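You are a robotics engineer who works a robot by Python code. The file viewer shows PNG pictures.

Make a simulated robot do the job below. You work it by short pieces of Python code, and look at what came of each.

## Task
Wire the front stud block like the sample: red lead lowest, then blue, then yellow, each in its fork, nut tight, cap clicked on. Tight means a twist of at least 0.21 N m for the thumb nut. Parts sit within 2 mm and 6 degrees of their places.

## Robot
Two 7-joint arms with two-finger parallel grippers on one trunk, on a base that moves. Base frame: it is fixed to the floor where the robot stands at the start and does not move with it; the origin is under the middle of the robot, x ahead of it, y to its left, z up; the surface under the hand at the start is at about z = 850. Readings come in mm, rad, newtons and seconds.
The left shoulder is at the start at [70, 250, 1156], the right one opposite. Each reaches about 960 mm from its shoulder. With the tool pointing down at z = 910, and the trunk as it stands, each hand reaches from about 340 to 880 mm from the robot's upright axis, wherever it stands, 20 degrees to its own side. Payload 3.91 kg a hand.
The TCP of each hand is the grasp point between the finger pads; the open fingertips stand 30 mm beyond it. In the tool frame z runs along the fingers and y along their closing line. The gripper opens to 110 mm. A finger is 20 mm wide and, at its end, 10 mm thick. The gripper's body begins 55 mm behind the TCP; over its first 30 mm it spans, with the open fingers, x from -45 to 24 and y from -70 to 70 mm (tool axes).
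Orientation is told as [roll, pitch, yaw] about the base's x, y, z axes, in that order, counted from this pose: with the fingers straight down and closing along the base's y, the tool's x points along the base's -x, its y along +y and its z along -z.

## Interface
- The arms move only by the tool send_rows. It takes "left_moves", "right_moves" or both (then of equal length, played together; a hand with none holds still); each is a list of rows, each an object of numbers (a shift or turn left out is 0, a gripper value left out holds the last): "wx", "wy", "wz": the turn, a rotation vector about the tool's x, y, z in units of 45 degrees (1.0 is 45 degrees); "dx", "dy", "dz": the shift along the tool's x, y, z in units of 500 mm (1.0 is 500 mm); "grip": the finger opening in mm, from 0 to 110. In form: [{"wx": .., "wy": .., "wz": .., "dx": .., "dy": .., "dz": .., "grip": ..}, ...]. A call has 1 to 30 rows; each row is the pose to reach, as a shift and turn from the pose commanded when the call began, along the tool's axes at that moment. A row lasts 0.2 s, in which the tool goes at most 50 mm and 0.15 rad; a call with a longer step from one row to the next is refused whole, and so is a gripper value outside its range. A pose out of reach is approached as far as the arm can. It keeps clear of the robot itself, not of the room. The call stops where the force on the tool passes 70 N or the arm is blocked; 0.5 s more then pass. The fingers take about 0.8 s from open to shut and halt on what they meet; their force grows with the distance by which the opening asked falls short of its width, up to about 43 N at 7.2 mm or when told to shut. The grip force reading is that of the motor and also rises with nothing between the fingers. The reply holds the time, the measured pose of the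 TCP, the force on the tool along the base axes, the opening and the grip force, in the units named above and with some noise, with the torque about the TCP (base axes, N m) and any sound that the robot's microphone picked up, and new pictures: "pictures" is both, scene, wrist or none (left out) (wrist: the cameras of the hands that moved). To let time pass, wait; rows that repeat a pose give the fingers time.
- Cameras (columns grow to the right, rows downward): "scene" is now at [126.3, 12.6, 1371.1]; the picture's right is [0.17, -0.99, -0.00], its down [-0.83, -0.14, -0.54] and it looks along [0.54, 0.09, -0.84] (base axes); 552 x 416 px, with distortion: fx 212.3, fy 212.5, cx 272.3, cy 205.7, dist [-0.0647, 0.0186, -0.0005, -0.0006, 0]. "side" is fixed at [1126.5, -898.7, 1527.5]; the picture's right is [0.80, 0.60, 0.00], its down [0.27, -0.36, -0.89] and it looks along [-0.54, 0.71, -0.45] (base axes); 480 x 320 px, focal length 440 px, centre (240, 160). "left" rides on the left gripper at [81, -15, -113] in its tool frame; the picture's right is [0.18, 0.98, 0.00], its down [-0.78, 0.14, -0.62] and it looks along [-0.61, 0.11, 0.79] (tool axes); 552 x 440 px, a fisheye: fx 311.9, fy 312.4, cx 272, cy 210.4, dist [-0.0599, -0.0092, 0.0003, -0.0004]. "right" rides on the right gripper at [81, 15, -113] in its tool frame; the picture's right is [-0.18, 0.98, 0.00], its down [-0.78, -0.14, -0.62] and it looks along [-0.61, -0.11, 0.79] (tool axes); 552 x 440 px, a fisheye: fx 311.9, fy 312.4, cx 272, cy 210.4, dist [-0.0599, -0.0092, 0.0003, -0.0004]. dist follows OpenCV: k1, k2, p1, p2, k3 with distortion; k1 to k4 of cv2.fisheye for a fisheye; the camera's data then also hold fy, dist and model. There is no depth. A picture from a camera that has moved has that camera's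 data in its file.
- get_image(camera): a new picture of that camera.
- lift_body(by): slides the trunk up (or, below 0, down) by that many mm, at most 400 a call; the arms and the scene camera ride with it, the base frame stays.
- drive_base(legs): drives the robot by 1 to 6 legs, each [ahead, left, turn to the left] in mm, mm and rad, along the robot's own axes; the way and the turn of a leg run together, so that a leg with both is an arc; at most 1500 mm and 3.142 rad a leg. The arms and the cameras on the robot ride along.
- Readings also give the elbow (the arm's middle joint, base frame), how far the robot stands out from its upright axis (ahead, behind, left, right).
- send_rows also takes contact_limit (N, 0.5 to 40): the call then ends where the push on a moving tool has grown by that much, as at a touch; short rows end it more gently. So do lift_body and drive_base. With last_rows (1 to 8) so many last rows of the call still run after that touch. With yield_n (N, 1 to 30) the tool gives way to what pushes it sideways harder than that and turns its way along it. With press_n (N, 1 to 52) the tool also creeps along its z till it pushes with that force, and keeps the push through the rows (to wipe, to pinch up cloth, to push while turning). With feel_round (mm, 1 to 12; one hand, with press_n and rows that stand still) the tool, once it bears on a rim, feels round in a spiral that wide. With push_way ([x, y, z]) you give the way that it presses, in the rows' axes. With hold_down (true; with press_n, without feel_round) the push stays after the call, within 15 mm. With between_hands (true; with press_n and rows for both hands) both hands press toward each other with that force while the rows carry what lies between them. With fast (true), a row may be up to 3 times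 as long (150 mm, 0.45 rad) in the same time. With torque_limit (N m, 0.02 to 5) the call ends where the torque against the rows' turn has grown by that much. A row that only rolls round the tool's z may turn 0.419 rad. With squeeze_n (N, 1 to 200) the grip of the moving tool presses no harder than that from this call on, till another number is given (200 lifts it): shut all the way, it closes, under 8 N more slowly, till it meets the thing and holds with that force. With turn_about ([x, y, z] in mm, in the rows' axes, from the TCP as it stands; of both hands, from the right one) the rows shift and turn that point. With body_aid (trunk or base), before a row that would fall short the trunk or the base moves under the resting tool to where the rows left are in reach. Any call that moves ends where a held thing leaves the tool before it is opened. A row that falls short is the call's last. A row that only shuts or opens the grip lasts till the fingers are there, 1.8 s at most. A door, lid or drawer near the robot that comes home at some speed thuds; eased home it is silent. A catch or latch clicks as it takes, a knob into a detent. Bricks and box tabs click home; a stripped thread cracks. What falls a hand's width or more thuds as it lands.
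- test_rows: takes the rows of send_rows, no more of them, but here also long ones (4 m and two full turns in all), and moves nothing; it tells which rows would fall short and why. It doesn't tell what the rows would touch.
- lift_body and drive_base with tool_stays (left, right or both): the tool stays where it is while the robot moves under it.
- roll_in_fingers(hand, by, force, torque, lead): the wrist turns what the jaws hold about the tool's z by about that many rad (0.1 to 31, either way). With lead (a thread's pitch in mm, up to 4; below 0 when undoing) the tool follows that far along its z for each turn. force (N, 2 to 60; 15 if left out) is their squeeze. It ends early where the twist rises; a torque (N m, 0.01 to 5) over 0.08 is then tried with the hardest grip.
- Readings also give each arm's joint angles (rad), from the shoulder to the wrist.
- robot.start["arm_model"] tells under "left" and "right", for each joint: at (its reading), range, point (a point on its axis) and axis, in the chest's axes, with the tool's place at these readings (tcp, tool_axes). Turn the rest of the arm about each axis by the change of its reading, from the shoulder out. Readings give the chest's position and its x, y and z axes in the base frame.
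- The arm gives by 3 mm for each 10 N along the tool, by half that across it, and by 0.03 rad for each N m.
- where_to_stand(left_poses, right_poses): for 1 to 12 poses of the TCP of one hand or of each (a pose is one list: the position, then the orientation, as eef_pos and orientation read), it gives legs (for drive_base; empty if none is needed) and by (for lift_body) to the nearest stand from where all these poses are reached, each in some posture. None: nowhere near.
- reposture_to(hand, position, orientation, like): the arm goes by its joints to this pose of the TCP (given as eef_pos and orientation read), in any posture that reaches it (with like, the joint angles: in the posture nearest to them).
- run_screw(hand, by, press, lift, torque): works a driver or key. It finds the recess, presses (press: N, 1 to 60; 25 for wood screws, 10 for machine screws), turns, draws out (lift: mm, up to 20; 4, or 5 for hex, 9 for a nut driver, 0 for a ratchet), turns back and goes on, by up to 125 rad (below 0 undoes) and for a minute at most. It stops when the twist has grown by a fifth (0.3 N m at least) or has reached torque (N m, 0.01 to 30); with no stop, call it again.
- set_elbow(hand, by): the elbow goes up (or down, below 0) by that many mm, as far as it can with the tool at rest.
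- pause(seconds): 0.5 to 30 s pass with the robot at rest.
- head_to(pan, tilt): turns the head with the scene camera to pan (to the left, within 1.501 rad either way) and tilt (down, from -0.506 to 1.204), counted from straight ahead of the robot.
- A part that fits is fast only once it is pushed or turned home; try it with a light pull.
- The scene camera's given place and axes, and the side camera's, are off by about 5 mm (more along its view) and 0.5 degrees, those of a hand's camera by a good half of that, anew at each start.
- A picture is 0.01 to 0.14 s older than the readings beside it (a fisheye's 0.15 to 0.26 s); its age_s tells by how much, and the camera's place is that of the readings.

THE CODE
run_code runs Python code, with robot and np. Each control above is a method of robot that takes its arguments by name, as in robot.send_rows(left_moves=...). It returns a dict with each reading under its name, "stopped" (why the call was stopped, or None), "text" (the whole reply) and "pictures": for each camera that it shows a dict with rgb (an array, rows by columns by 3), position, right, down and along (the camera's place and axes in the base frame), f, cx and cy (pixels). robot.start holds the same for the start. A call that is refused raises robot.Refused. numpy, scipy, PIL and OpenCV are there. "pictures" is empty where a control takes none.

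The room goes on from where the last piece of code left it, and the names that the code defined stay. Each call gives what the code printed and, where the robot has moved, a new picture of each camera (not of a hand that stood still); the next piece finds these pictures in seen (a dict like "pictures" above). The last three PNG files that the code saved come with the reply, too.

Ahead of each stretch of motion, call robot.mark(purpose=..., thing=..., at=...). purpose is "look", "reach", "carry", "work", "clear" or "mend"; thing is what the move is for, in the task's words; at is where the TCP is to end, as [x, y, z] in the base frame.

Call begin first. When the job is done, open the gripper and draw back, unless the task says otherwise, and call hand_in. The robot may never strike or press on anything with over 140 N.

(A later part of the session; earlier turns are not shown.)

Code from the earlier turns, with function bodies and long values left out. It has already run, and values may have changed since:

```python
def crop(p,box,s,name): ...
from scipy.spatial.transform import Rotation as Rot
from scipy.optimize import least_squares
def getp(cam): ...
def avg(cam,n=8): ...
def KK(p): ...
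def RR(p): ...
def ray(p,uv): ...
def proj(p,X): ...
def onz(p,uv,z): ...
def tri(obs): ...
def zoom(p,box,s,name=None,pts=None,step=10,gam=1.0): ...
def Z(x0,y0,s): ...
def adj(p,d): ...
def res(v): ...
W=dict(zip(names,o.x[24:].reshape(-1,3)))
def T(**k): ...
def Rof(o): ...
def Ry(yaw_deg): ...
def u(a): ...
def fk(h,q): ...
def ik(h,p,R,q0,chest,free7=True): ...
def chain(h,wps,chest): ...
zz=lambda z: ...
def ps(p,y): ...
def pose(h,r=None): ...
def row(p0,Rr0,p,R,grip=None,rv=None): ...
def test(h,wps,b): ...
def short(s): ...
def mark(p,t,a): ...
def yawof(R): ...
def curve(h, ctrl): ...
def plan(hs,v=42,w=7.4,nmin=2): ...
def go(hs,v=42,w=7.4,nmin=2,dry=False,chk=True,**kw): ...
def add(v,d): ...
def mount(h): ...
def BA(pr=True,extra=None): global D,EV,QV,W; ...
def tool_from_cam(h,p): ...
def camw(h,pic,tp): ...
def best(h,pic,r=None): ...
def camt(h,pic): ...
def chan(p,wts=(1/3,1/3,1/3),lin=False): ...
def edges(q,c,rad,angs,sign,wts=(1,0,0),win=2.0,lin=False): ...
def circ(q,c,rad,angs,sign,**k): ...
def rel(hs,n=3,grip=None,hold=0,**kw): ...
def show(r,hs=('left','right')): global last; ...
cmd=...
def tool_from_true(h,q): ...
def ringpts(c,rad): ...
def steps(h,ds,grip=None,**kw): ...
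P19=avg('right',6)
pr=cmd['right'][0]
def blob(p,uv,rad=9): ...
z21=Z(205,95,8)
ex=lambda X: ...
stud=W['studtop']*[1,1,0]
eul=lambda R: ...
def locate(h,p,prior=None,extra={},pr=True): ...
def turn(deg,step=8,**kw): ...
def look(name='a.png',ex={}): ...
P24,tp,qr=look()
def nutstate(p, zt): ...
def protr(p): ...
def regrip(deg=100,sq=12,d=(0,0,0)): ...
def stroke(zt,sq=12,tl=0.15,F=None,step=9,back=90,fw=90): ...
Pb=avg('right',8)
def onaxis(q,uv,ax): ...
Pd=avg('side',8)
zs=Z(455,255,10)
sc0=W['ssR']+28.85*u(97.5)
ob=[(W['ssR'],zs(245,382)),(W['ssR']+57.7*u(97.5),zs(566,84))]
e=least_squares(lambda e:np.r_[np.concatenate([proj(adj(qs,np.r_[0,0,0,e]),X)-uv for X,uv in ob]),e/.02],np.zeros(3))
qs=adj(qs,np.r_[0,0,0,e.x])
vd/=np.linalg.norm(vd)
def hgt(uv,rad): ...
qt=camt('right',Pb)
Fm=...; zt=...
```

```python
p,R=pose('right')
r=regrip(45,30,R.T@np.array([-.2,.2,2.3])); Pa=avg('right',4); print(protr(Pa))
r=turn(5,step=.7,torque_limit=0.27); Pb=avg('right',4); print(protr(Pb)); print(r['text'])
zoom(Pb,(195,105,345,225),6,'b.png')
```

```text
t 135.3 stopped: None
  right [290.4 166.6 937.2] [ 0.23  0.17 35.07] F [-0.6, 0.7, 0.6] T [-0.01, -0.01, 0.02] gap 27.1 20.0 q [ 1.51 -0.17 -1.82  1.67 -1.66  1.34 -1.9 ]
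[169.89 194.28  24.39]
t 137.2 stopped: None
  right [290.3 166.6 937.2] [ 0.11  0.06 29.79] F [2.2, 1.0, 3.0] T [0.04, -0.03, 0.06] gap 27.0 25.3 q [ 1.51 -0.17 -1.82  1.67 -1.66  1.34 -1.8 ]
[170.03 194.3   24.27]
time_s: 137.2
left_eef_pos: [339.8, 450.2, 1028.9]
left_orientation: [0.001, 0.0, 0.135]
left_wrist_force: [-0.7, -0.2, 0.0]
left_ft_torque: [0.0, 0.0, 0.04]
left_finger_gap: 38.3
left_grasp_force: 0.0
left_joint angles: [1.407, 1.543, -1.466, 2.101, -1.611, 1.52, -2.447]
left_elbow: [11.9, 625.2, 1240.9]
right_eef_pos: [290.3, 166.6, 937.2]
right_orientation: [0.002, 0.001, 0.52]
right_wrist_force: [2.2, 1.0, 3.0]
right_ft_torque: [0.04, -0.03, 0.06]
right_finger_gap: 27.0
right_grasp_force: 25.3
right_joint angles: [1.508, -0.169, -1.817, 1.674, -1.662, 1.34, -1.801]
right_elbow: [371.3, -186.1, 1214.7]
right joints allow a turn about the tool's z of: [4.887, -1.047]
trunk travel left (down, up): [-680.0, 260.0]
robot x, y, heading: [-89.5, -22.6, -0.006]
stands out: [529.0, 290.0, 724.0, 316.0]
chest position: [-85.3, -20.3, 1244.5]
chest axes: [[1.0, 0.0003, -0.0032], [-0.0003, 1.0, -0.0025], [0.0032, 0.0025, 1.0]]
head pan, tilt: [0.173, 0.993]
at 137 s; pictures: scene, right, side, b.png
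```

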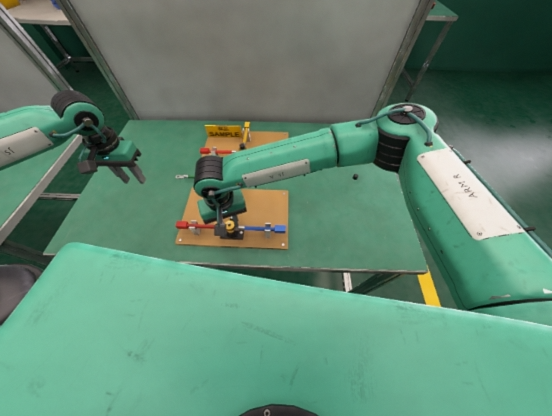

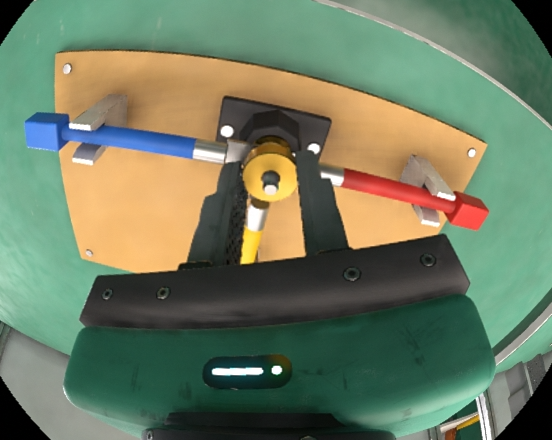

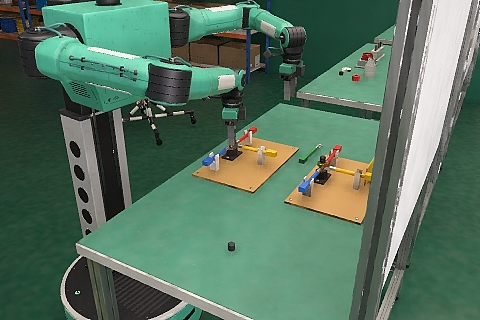

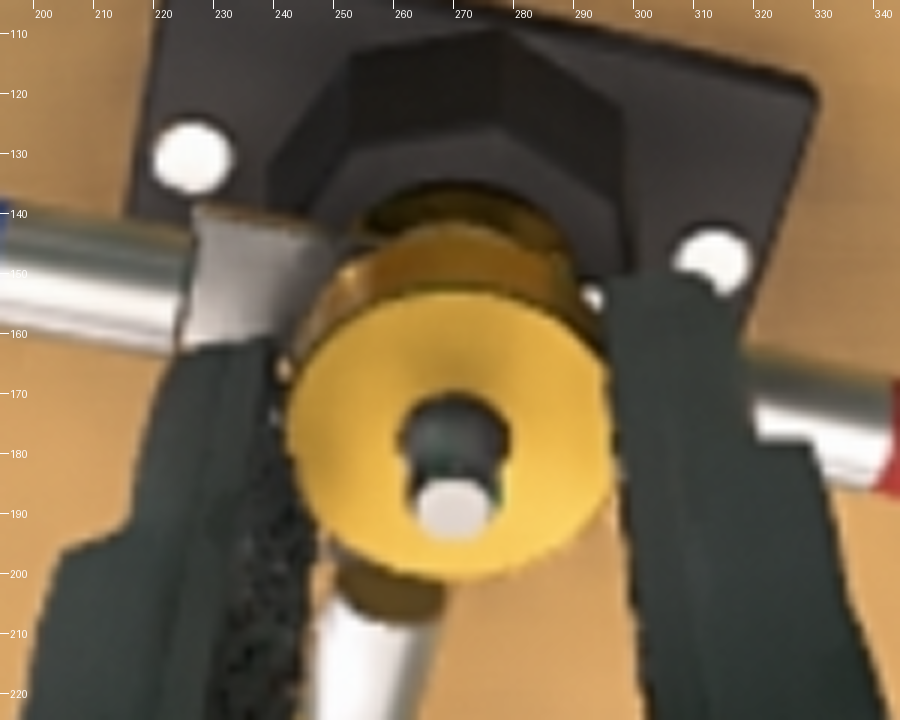

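```python
r=turn(45,step=1.5,torque_limit=0.24); Pb=avg('right',4); print(protr(Pb))
zoom(Pb,(195,105,345,225),6,'b.png')
```

```text
t 143.4 stopped: None
  right [290.3 166.8 936.9] [  0.11   0.11 -15.01] F [-1.9, 0.8, -0.4] T [0.0, -0.02, 0.03] gap 27.0 25.2 q [ 1.48 -0.16 -1.8   1.67 -1.68  1.36 -1.02]
[170.24 194.97  24.73]
at 143 s; pictures: scene, right, side, b.png
```

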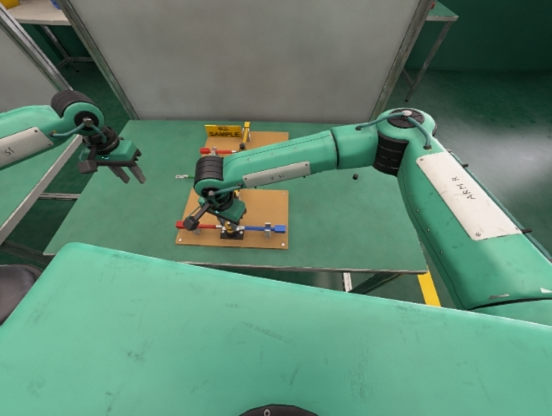

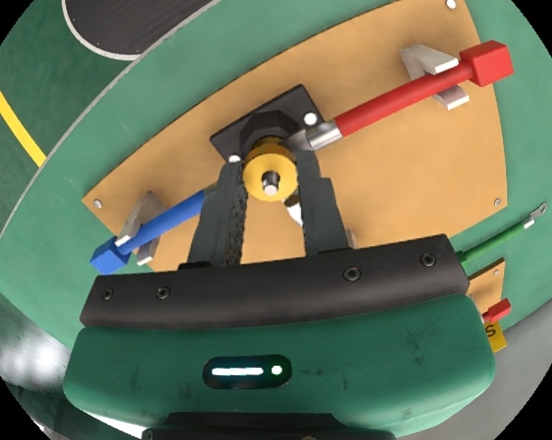

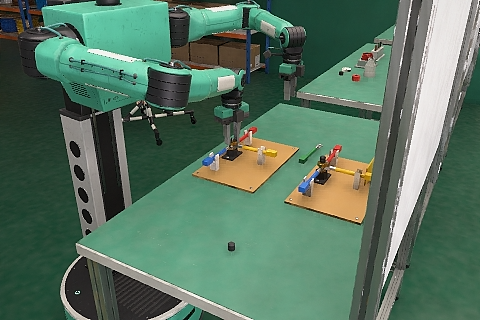

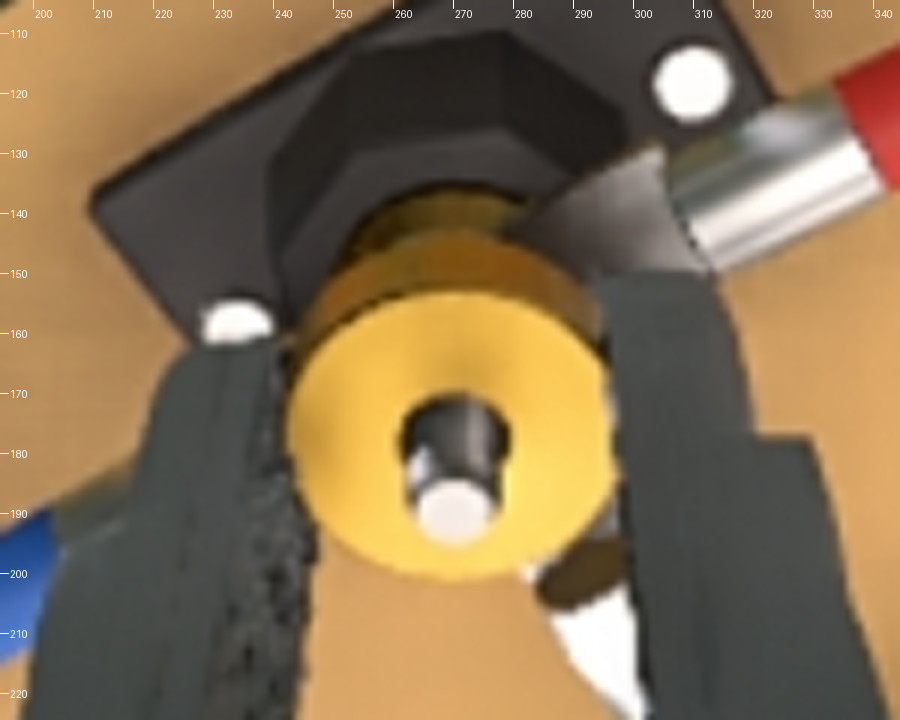

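```python
def stroke2(zt,F,sq=15,tl=0.15,step=7):
    p,R=pose('right'); d=np.r_[np.clip(np.array(F)[:2]*.08,-.5,.5),np.clip((zt-p[2])*.5,-.5,1)]
    r=regrip(90,sq,R.T@d); assert not r['stopped']; F1=np.array(r['right_wrist_force'])
    r=turn(90,step=step,torque_limit=tl); Pb=avg('right',4); print('   end',protr(Pb)); zoom(Pb,(195,105,345,225),6,'b.png')
    return r,(F1+r['right_wrist_force'])/2
r=turn(23,step=6,torque_limit=0.15); Fm=np.array(r['right_wrist_force'])
for i in range(5):
    if r['stopped'] or r['right_ft_torque'][2]>.12 or np.linalg.norm(r['right_wrist_force'])>10: break
    r,Fm=stroke2(936.6,Fm)
```

```text
t 144.5 stopped: None
  right [290.3 166.9 936.8] [  0.06   0.06 -37.87] F [-1.2, 0.3, 2.6] T [0.01, -0.02, 0.02] gap 27.0 25.6 q [ 1.47 -0.16 -1.79  1.67 -1.7   1.38 -0.62]
t 147.5 stopped: None
  right [291.1 167.7 937.5] [ 0.23  0.06 51.85] F [-0.9, 0.5, -0.3] T [0.01, -0.05, 0.0] gap 27.3 13.3 q [ 1.52 -0.17 -1.83  1.67 -1.65  1.33 -2.19]
t 150.5 stopped: None
  right [291.2 167.2 937.1] [  0.06   0.17 -38.33] F [-1.1, -1.2, 2.1] T [-0.03, 0.03, 0.05] gap 27.3 12.5 q [ 1.47 -0.16 -1.79  1.67 -1.69  1.37 -0.62]
   end [169.33 194.55  25.21]
t 153.5 stopped: None
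  right [292.2 167.2 936.4] [ 0.11  0.   51.85] F [-0.9, 1.0, -0.2] T [0.05, 0.05, -0.01] gap 27.3 12.7 q [ 1.52 -0.17 -1.83  1.67 -1.65  1.32 -2.19]
t 156.5 stopped: stopped in row 11 (right hand): the torque grew by the amount asked; the commanded pose is now the measured one
  right [292.5 166.7 936.3] [ -0.06   0.   -15.81] F [-0.4, 1.0, -0.3] T [0.01, -0.04, -0.09] gap 27.3 12.2 q [ 1.49 -0.16 -1.81  1.67 -1.68  1.36 -1.01]
   stopped in row 11 (right hand) : the torque grew by the amount asked; the commanded pose is now the measured one
   end [169.43 194.95  25.52]
at 156 s; pictures: scene, side, b.png
```

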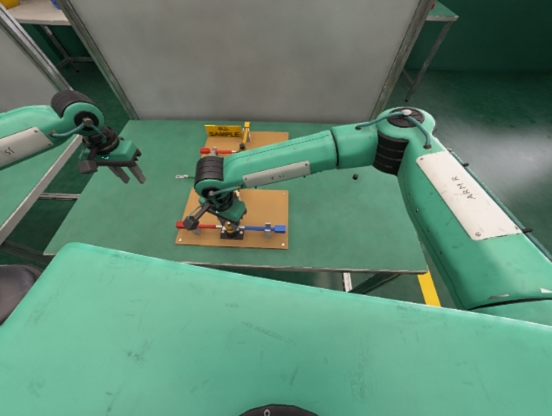

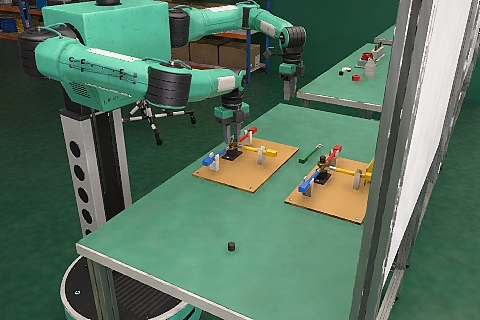

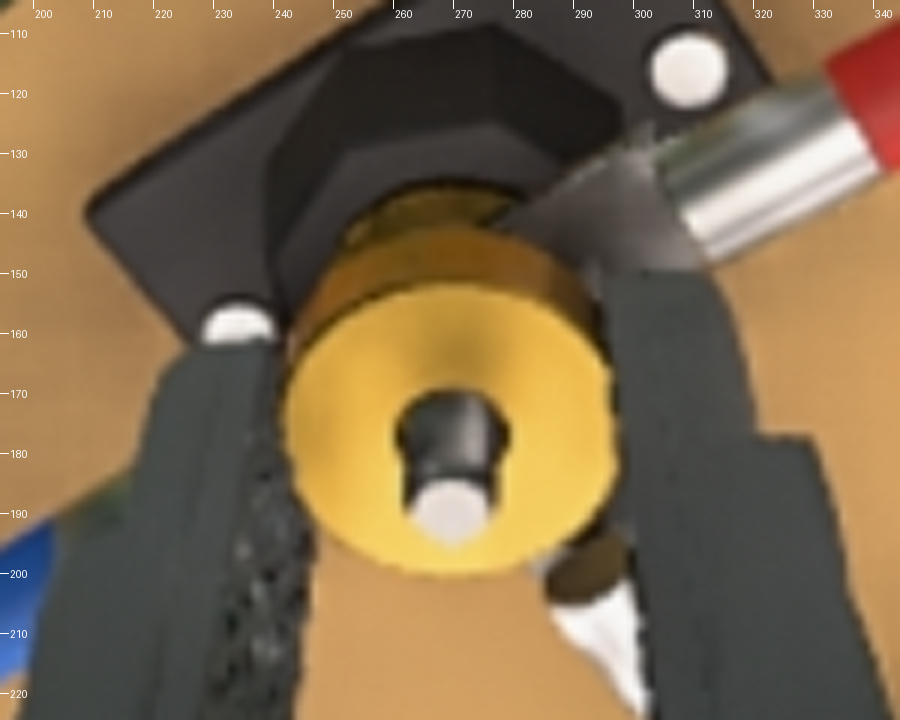

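```python
r=robot.send_rows(right_moves=[{'grip':0}],squeeze_n=30); show(r,['right'])
t0=r['right_ft_torque'][2]
r=turn(5,step=.7,torque_limit=float(0.33-min(t0,0))); Pb=avg('right',4); print(protr(Pb))
zoom(Pb,(195,105,345,225),6,'b.png')
```

```text
t 156.9 stopped: None
  right [292.5 166.7 936.3] [ -0.06  -0.11 -15.47] F [-0.7, 1.9, 0.3] T [0.02, -0.05, -0.1] gap 27.2 28.3 q [ 1.49 -0.16 -1.81  1.67 -1.68  1.36 -1.01]
   left_mean force : [-0.2, -0.32, -0.14]
   right_mean force : [-0.41, 0.85, 0.21]
t 158.7 stopped: None
  right [292.5 166.7 936.3] [ -0.06  -0.11 -20.11] F [0.0, -3.5, -0.8] T [0.06, -0.04, 0.23] gap 26.9 28.9 q [ 1.49 -0.16 -1.8   1.67 -1.68  1.36 -0.93]
[169.35 195.04  25.68]
at 159 s; pictures: scene, right, side, b.png
```

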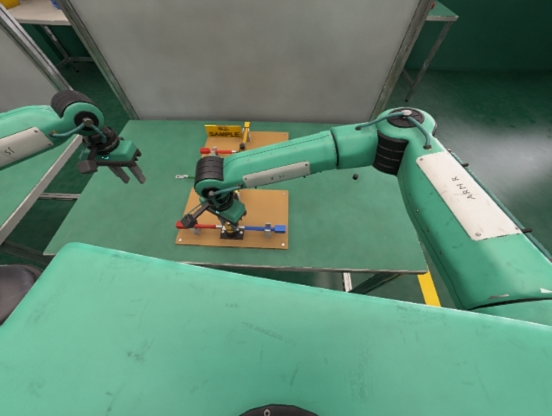

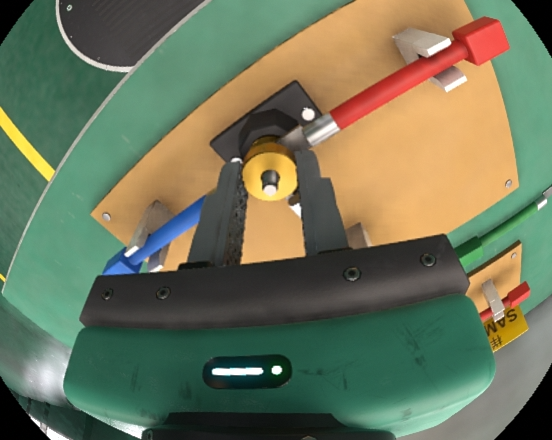

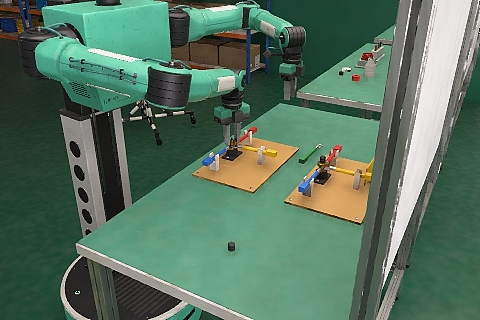

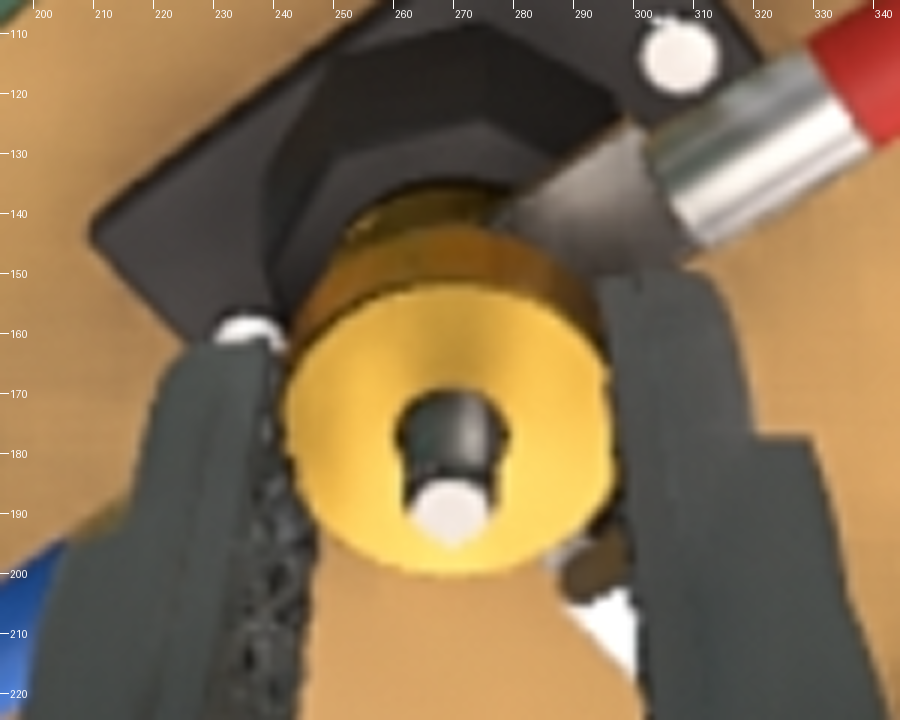

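```python
r=turn(8,step=.8,torque_limit=0.15); Pb=avg('right',4); print(protr(Pb))
```

```text
t 161.8 stopped: None
  right [292.5 166.6 936.3] [ -0.06  -0.11 -27.9 ] F [-0.9, -2.6, 0.1] T [0.03, -0.01, 0.31] gap 27.3 28.5 q [ 1.48 -0.17 -1.8   1.67 -1.68  1.36 -0.8 ]
[169.35 194.9   25.55]
at 162 s; pictures: scene, right, side
```

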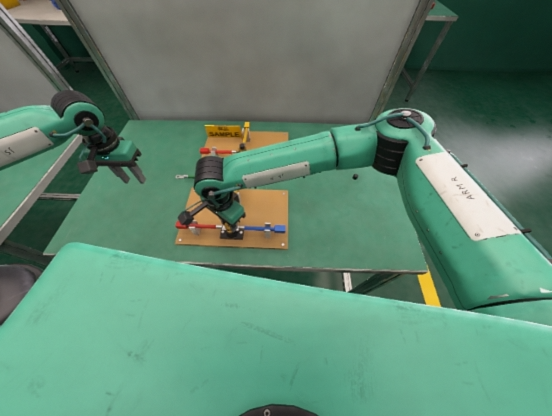

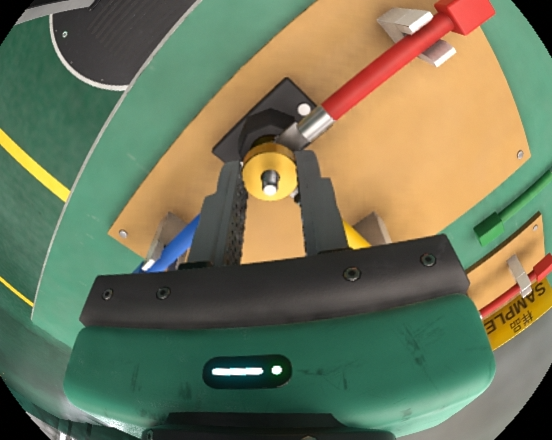

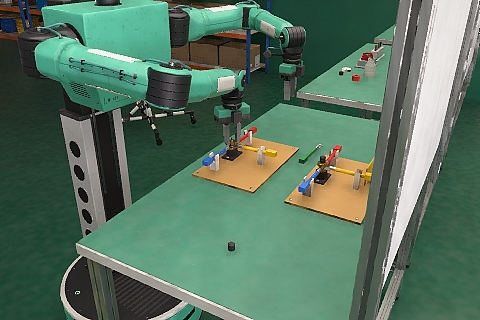

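```python
r=robot.pause(seconds=0.5); show(r,['right']); assert r['right_ft_torque'][2]>.26
cmd['right']=best('right',Pb)
mark('clear','thumb nut',cmd['right'][0]+zz(60))
r=steps('right',[[0,0,0]],grip=38)
Pc=avg('right',6); zoom(Pc,(195,105,345,225),6,'b.png'); print(protr(Pc))
cap=W['cap']*[1,1,0]; pr=cmd['right'][0]; y0=yawof(cmd['right'][1])
mark('reach','cap',cap+zz(884))
r=go({'right':([(pr+zz(25),y0),(pr+zz(85),y0),(cap+[-15,20,1000],7.4),(cap+zz(915),7.4)],None)},v=40)
P30=avg('right',8); qr=camw('right',P30,best('right',P30)); print(best('right',P30)[0])
zoom(P30,(235,115,305,185),12,'a.png',gam=.6,pts=proj(qr,np.r_[ringpts(cap+zz(850),8.5),ringpts(cap+zz(865.7),8.5)]))
```

```text
t 162.3 stopped: None
  right [292.5 166.6 936.3] [ -0.17  -0.17 -28.13] F [-0.3, -2.6, 0.2] T [-0.06, 0.03, 0.2] gap 27.3 28.8 q [ 1.48 -0.17 -1.8   1.67 -1.68  1.36 -0.8 ]
   left_mean force : [0.02, -0.13, 0.09]
   right_mean force : [-0.38, -2.99, -0.31]
Traceback (most recent call last):
  File "code56", line 2, in <module>
    r=robot.pause(seconds=0.5); show(r,['right']); assert r['right_ft_torque'][2]>.26
                                                          ^^^^^^^^^^^^^^^^^^^^^^^^^^^
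AssertionError
at 162 s; pictures: scene, side
```

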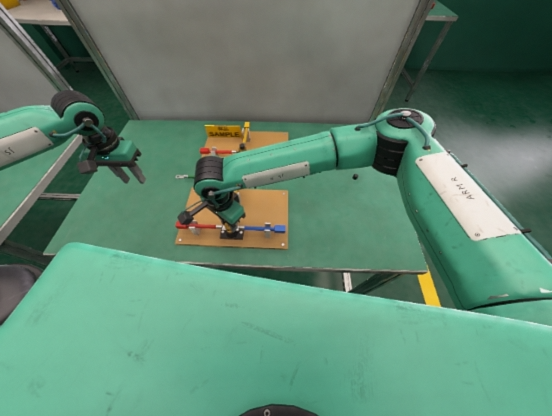

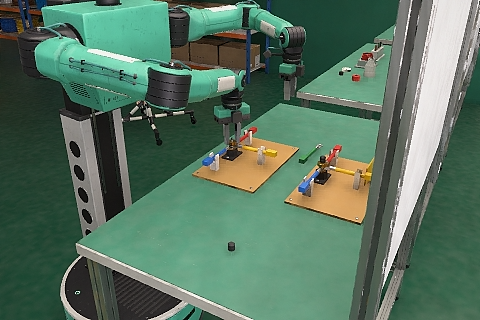

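```python
r=turn(11,step=1.0,torque_limit=0.18)
r=robot.pause(seconds=0.5); show(r,['right'])
Pb=avg('right',4); print(protr(Pb)); zoom(Pb,(195,105,345,225),6,'b.png')
```

```text
t 164.3 stopped: stopped in row 4 (right hand): the torque grew by the amount asked; the commanded pose is now the measured one
  right [292.4 166.6 936.3] [ -0.11  -0.17 -31.11] F [-0.8, 0.1, 0.0] T [-0.07, 0.1, -0.03] gap 27.3 28.1 q [ 1.48 -0.16 -1.8   1.67 -1.69  1.37 -0.74]
   stopped in row 4 (right hand) : the torque grew by the amount asked; the commanded pose is now the measured one
t 164.8 stopped: None
  right [292.4 166.6 936.3] [ -0.11  -0.17 -31.11] F [-0.7, -0.1, -0.2] T [0.09, -0.13, 0.08] gap 27.3 28.5 q [ 1.48 -0.16 -1.8   1.67 -1.69  1.37 -0.74]
   left_mean force : [0.34, -0.15, 0.12]
   right_mean force : [-1.02, 0.01, 0.17]
[169.28 195.28  26.01]
at 165 s; pictures: scene, right, side, b.png
```

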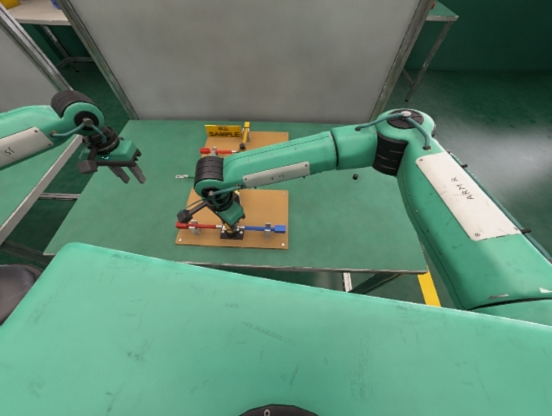

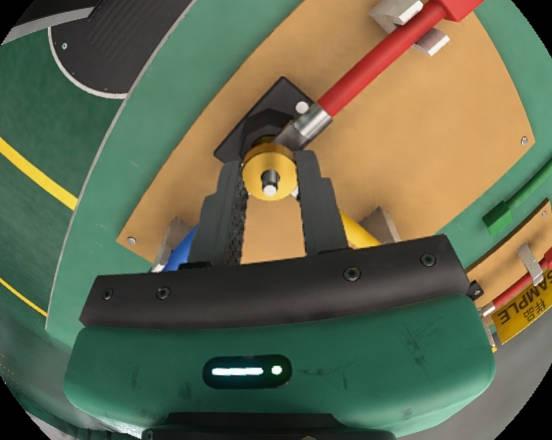

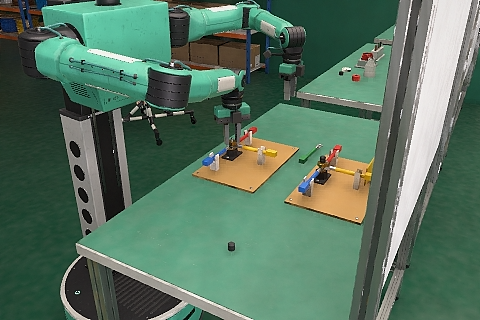

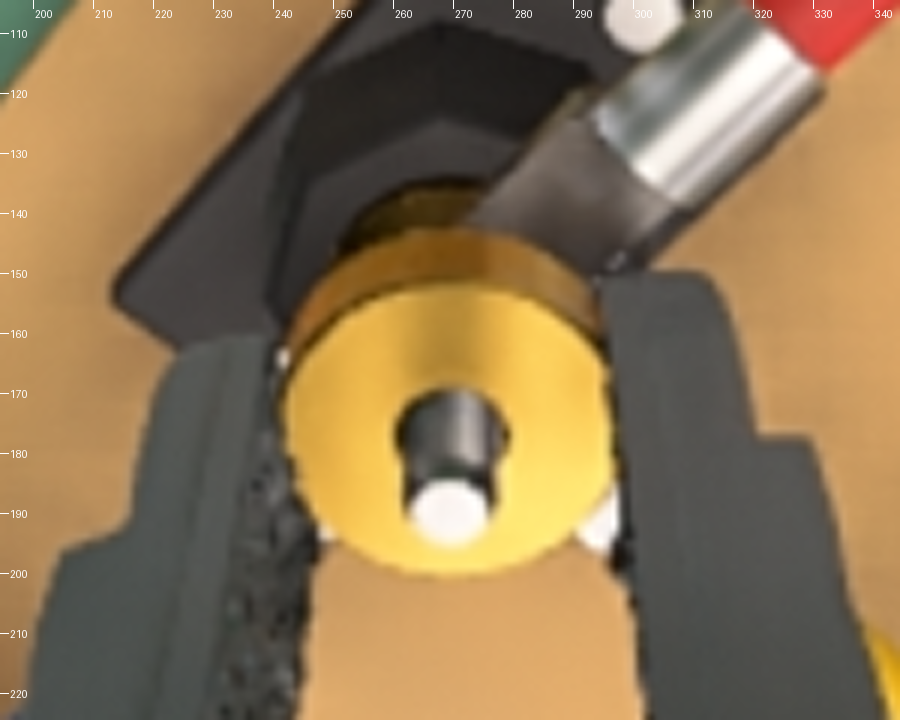

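```python
r=turn(10,step=1.0,torque_limit=0.38)
print([l for l in r['text'].split('\n') if 'sound' in l or 'hear' in l or 'crack' in l])
Pb=avg('right',4); print(protr(Pb))
```

```text
t 166.6 stopped: stopped in row 4 (right hand): the torque grew by the amount asked; the commanded pose is now the measured one
  right [292.5 166.5 936.3] [ -0.23   0.   -33.63] F [-1.8, 0.2, -0.4] T [0.0, 0.04, 0.04] gap 27.3 28.7 q [ 1.48 -0.16 -1.8   1.67 -1.69  1.37 -0.7 ]
   stopped in row 4 (right hand) : the torque grew by the amount asked; the commanded pose is now the measured one
[]
[169.16 194.92  25.76]
at 167 s; pictures: scene, side
```

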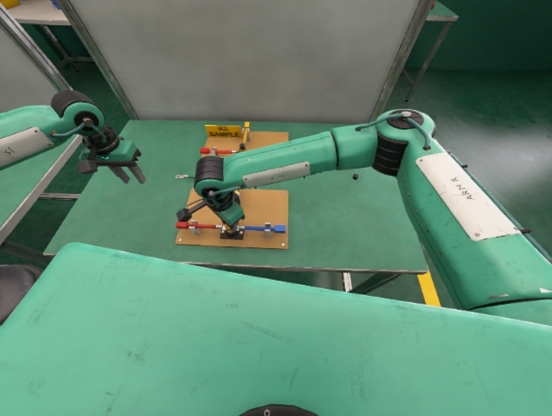

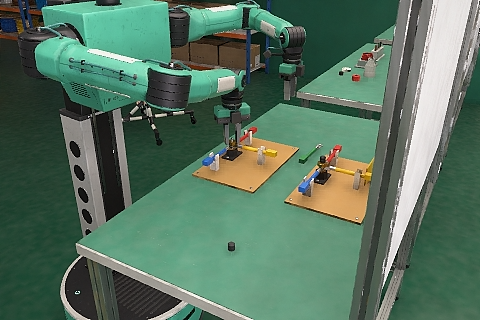

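```python
cmd['right']=best('right',Pb)
mark('clear','thumb nut',cmd['right'][0]+zz(60))
r=steps('right',[[0,0,0]],grip=38)
cap=W['cap']*[1,1,0]; pr=cmd['right'][0]; y0=yawof(cmd['right'][1])
mark('reach','cap',cap+zz(884))
r=go({'right':([(pr+zz(25),y0),(pr+zz(85),y0),(cap+[-15,20,1000],7.4),(cap+zz(915),7.4)],None)},v=40)
P30=avg('right',8); qr=camw('right',P30,best('right',P30)); print(best('right',P30)[0])
zoom(P30,(235,115,305,185),12,'a.png',gam=.6,pts=proj(qr,np.r_[ringpts(cap+zz(850),8.5),ringpts(cap+zz(865.7),8.5)]))
zoom(avg('side',8),(190,120,380,205),8,'b.png',gam=.8)
```

```text
t 167.2 stopped: None
  right [292.9 166.2 936.4] [ -0.34   0.   -33.63] F [0.4, -0.3, 0.4] T [-0.02, 0.01, 0.0] gap 38.1 0.1 q [ 1.48 -0.16 -1.8   1.67 -1.68  1.37 -0.7 ]
   left_mean force : [0.39, -0.17, 0.32]
   right_mean force : [-0.44, -0.02, -0.09]
t 170.9 stopped: None
  right [ 596.4 -227.2  914.2] [ 0.   -0.11  7.16] F [-0.7, -0.4, 1.1] T [0.01, -0.02, -0.03] gap 38.1 0.1 q [ 1.45  0.56 -1.75  1.35 -1.62  1.31 -2.47]
[ 597.08 -226.71  914.47]
at 171 s; pictures: scene, right, side, a.png, b.png
```

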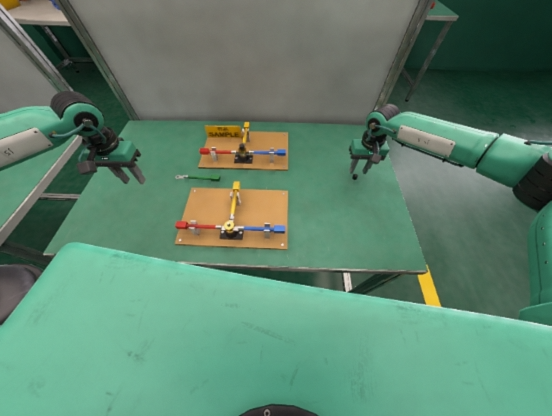

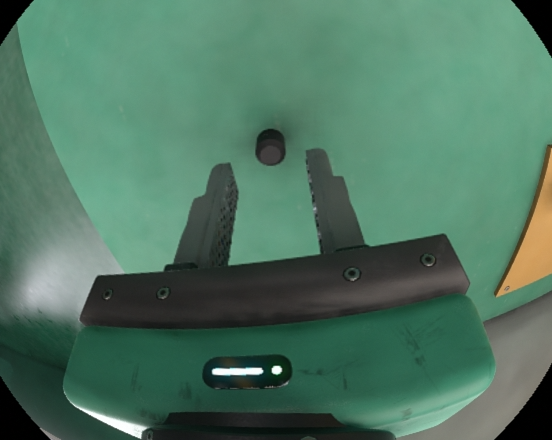

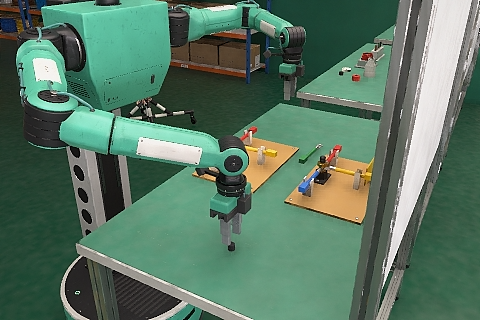

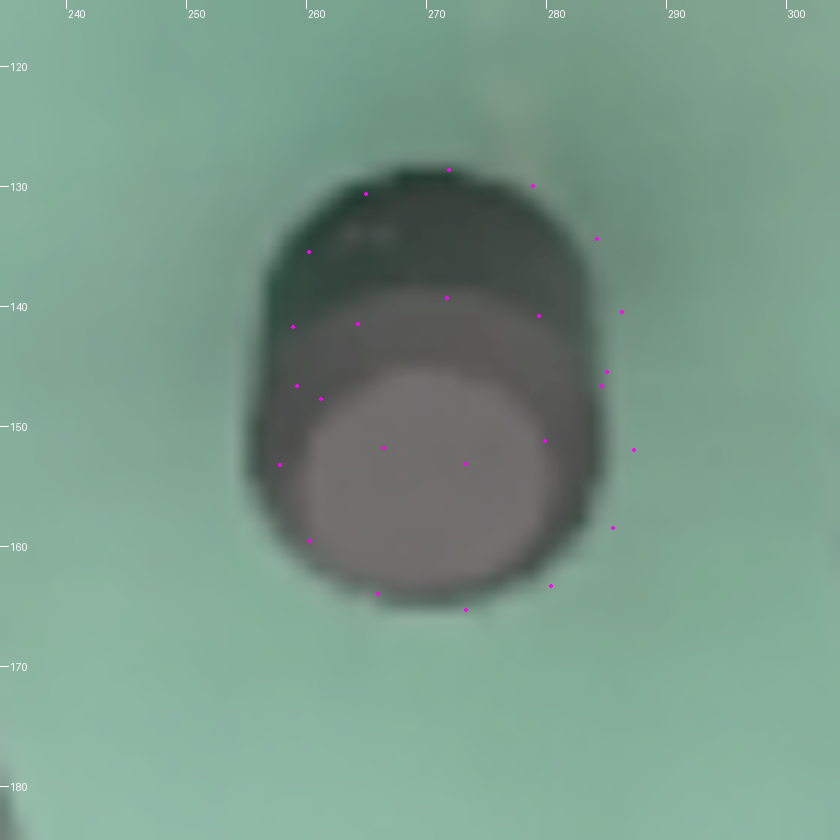

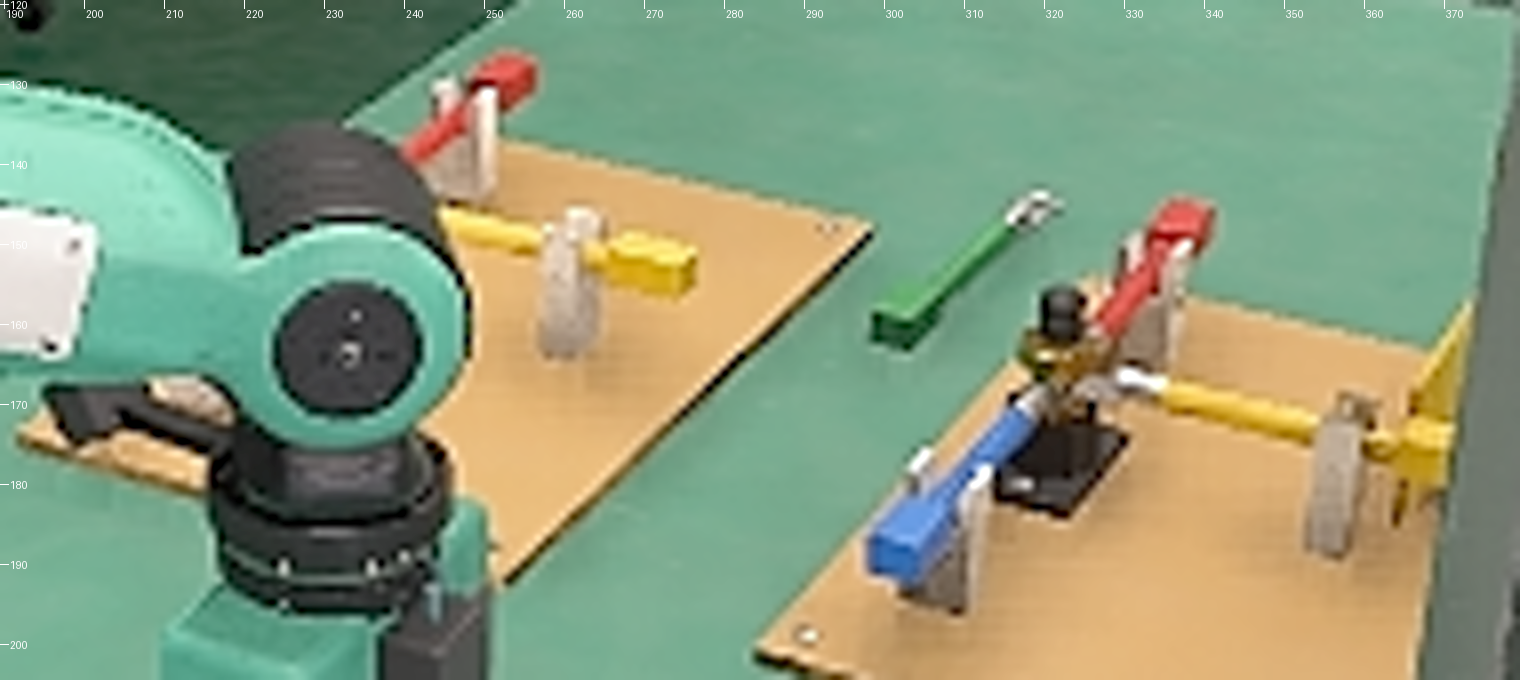

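```python
z30=Z(235,115,12); cp=onz(qr,z30(425,449),865.7); print(cp); assert np.linalg.norm((cp-cap)[:2])<4
b=best('right',P30); cmd['right']=(b[0],Rot.from_matrix([b[1],cmd['right'][1]]).mean().as_matrix())
cp[2]=884.5
r=go({'right':([(cp+zz(18),7.4),(cp,7.4)],None)},v=12)
P31=avg('right',6); qt=camt('right',P31)
c1=circ(qt,[0,0,19],8.5,np.arange(100,260,6),1,wts=(0,1,0),win=2.5); print(c1)
if np.linalg.norm(c1[0][:2])<3:
    r=steps('right',[[0,0,0]],grip=0,squeeze_n=35)
P32=avg('right',8); qt=camt('right',P32); print(tool_from_cam('right',P32)[0])
zoom(P32,(230,140,310,210),12,'a.png',gam=.6,pts=proj(qt,np.r_[ringpts(zz(34.5),8.5),ringpts(zz(18.8),8.5),ringpts(zz(15.3),5.9)]))
```

```text
[ 595.18 -227.08  865.7 ]
t 172.2 stopped: None
  right [ 594.7 -226.1  883.5] [-0.17  0.    7.73] F [0.3, 0.2, 0.1] T [0.0, -0.01, 0.0] gap 38.1 0.1 q [ 1.41  0.55 -1.76  1.32 -1.64  1.27 -2.48]
(array([ 0.05,  0.08, 19.  ]), np.float64(8.714), np.float64(0.081))
t 173.6 stopped: None
  right [ 594.6 -225.6  883.5] [-0.06  0.    7.73] F [-0.1, -0.8, -0.6] T [0.0, 0.02, -0.01] gap 16.5 30.2 q [ 1.41  0.55 -1.76  1.32 -1.64  1.27 -2.48]
   left_mean force : [-0.16, 0.23, 0.11]
   right_mean force : [0.13, 0.02, 0.32]
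[ 596.11 -225.86  883.  ]
at 174 s; pictures: scene, right, side, a.png
```

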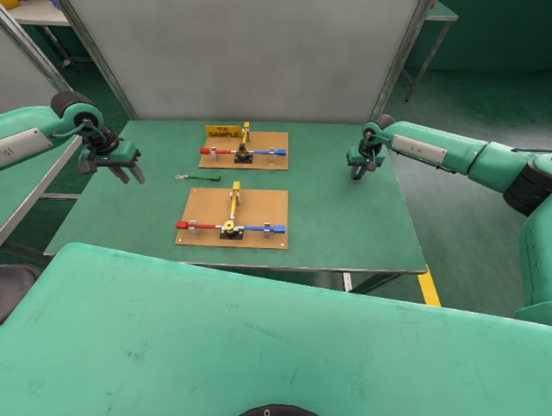

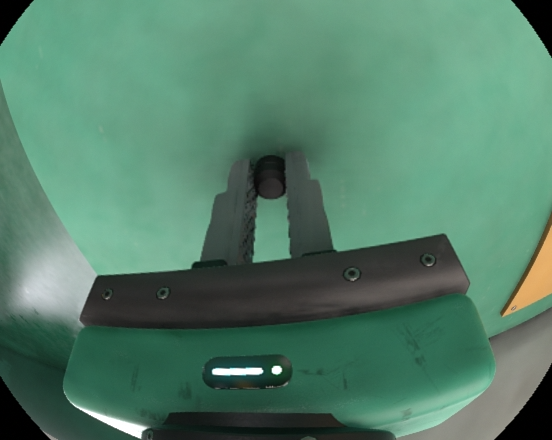

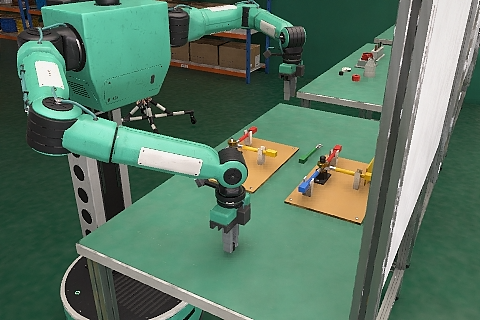

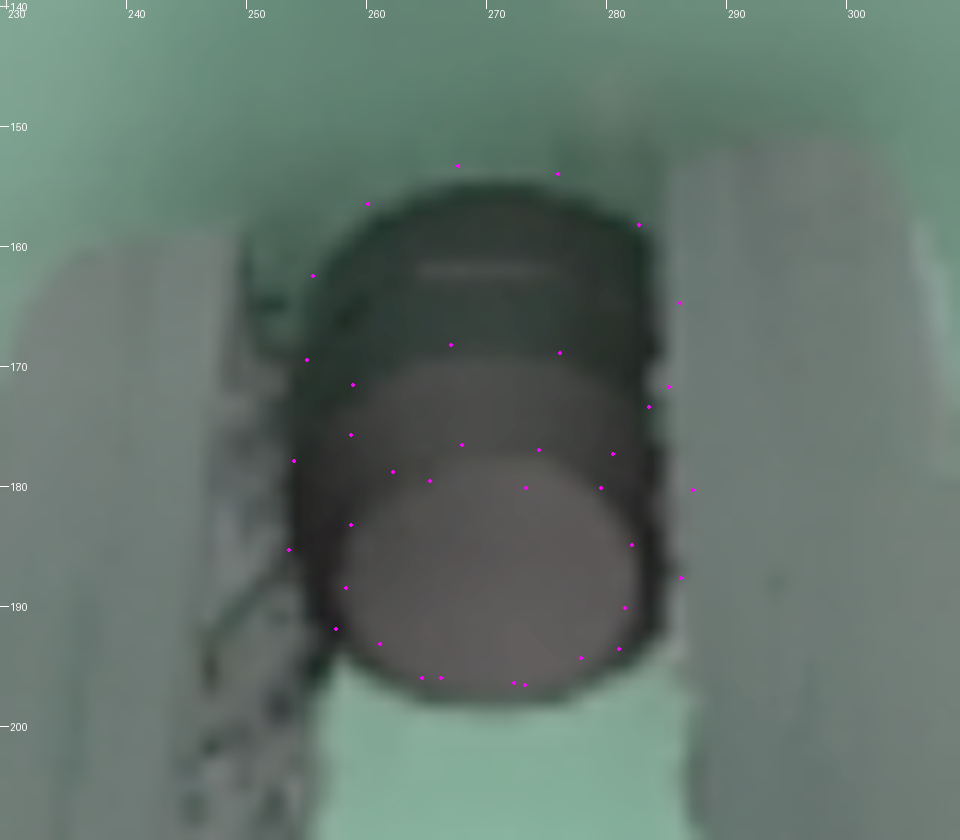

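```python
b=best('right',P32); cmd['right']=(b[0],Rot.from_matrix([b[1],cmd['right'][1]]).mean().as_matrix()); pr=b[0]
mark('carry','cap',stud+zz(947))
r=go({'right':([(pr+zz(40),7.4),(pr+[-20,25,125],7.4),(stud+[12,-15,1015],7.4),(stud+zz(985),7.4),(stud+zz(967),7.4)],None)},v=40)
P33=avg('right',8); tp,qr=locate('right',P33,best('right',P33),{'fFL':None,'fFR':None})
cT=np.array([-.2,0,33.5]); print('cap-stud',tp[0]+tp[1]@cT-W['studtop'])
zoom(P33,(205,100,335,210),8,'a.png',gam=.8,pts=proj(qr,np.r_[ringpts(stud+zz(911.8),14.5),ringpts(W['studtop'],2.9),[W['bsR'],W['bsL']]]))
```

```text
t 177.5 stopped: None
  right [289.9 166.3 966.9] [ 0.11 -0.17  7.22] F [-0.6, 0.4, -0.3] T [0.0, -0.02, 0.02] gap 16.5 30.7 q [ 1.52 -0.16 -1.75  1.7  -1.65  1.41 -1.4 ]
located [289.98 165.43 965.92] [-0.   -0.12  7.06] {'fNL': 0.04, 'fNR': 0.05}
cap-stud [-1.29 -1.33  8.85]
at 177 s; pictures: scene, right, side, a.png
```

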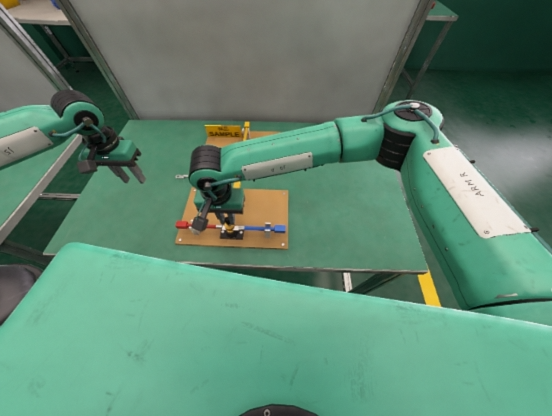

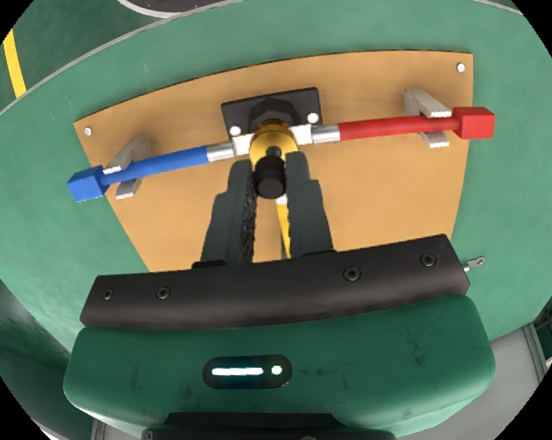

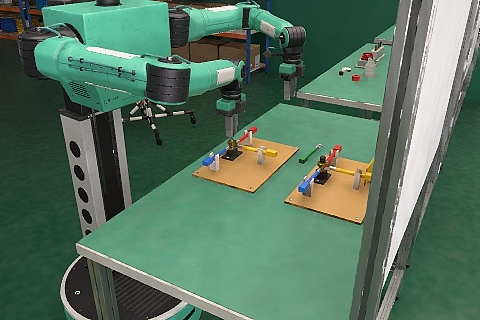

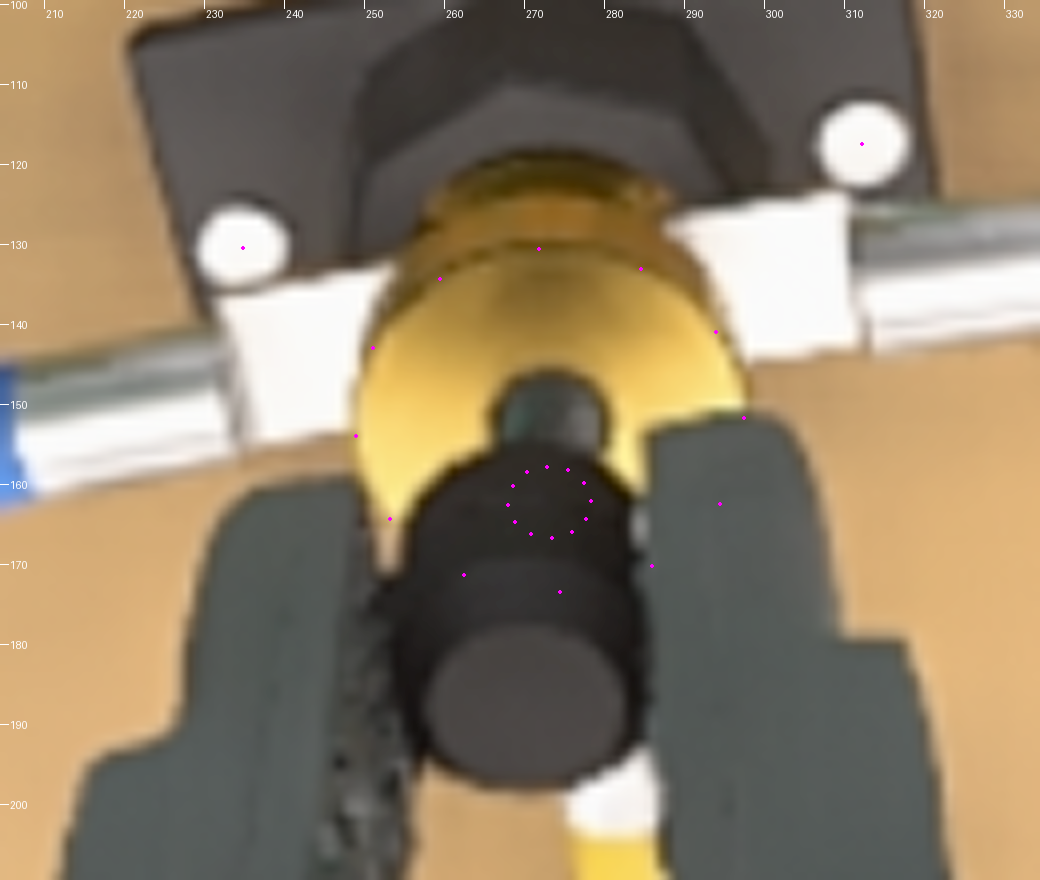

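```python
cmd['right']=tp; cT=np.array([-.2,-.15,33.5]); d=W['studtop']-(tp[0]+tp[1]@cT); assert np.linalg.norm(d[:2])<3
r=steps('right',[[d[0]*.6,d[1]*.6,-3],[d[0],d[1],-6.3]])
P34=avg('right',8); tp,qr=locate('right',P34,best('right',P34),{'fFL':None,'fFR':None})
ex2={n:proj(qr,circ(qr,W[n],4,np.arange(0,360,10),-1,lin=True,win=1.2)[0]) for n in('bsR','bsL')}
tp,qr=locate('right',P34,best('right',P34),dict(ex2,fFL=None,fFR=None))
print('cap-stud',tp[0]+tp[1]@cT-W['studtop'])
zoom(P34,(205,100,335,210),8,'a.png',gam=.8,pts=proj(qr,np.r_[ringpts(stud+zz(911.8),14.5),ringpts(tp[0]+tp[1]@cT,8.5),[W['bsR'],W['bsL']]]))
```

```text
t 178.2 stopped: None
  right [291.4 169.2 959.8] [ 0.   -0.17  7.22] F [1.1, 0.0, 0.0] T [0.0, 0.0, 0.01] gap 16.5 30.7 q [ 1.51 -0.16 -1.76  1.69 -1.66  1.4  -1.41]
located [290.93 167.54 959.96] [-0.1  -0.08  7.09] {'fNL': 0.02, 'fNR': 0.05}
located [291.   167.37 959.91] [-0.06 -0.07  7.11] {'bsR': 0.25, 'bsL': 0.28, 'fNL': 0.07, 'fNR': 0.09}
cap-stud [-0.27  0.43  2.84]
at 178 s; pictures: scene, right, side, a.png
```

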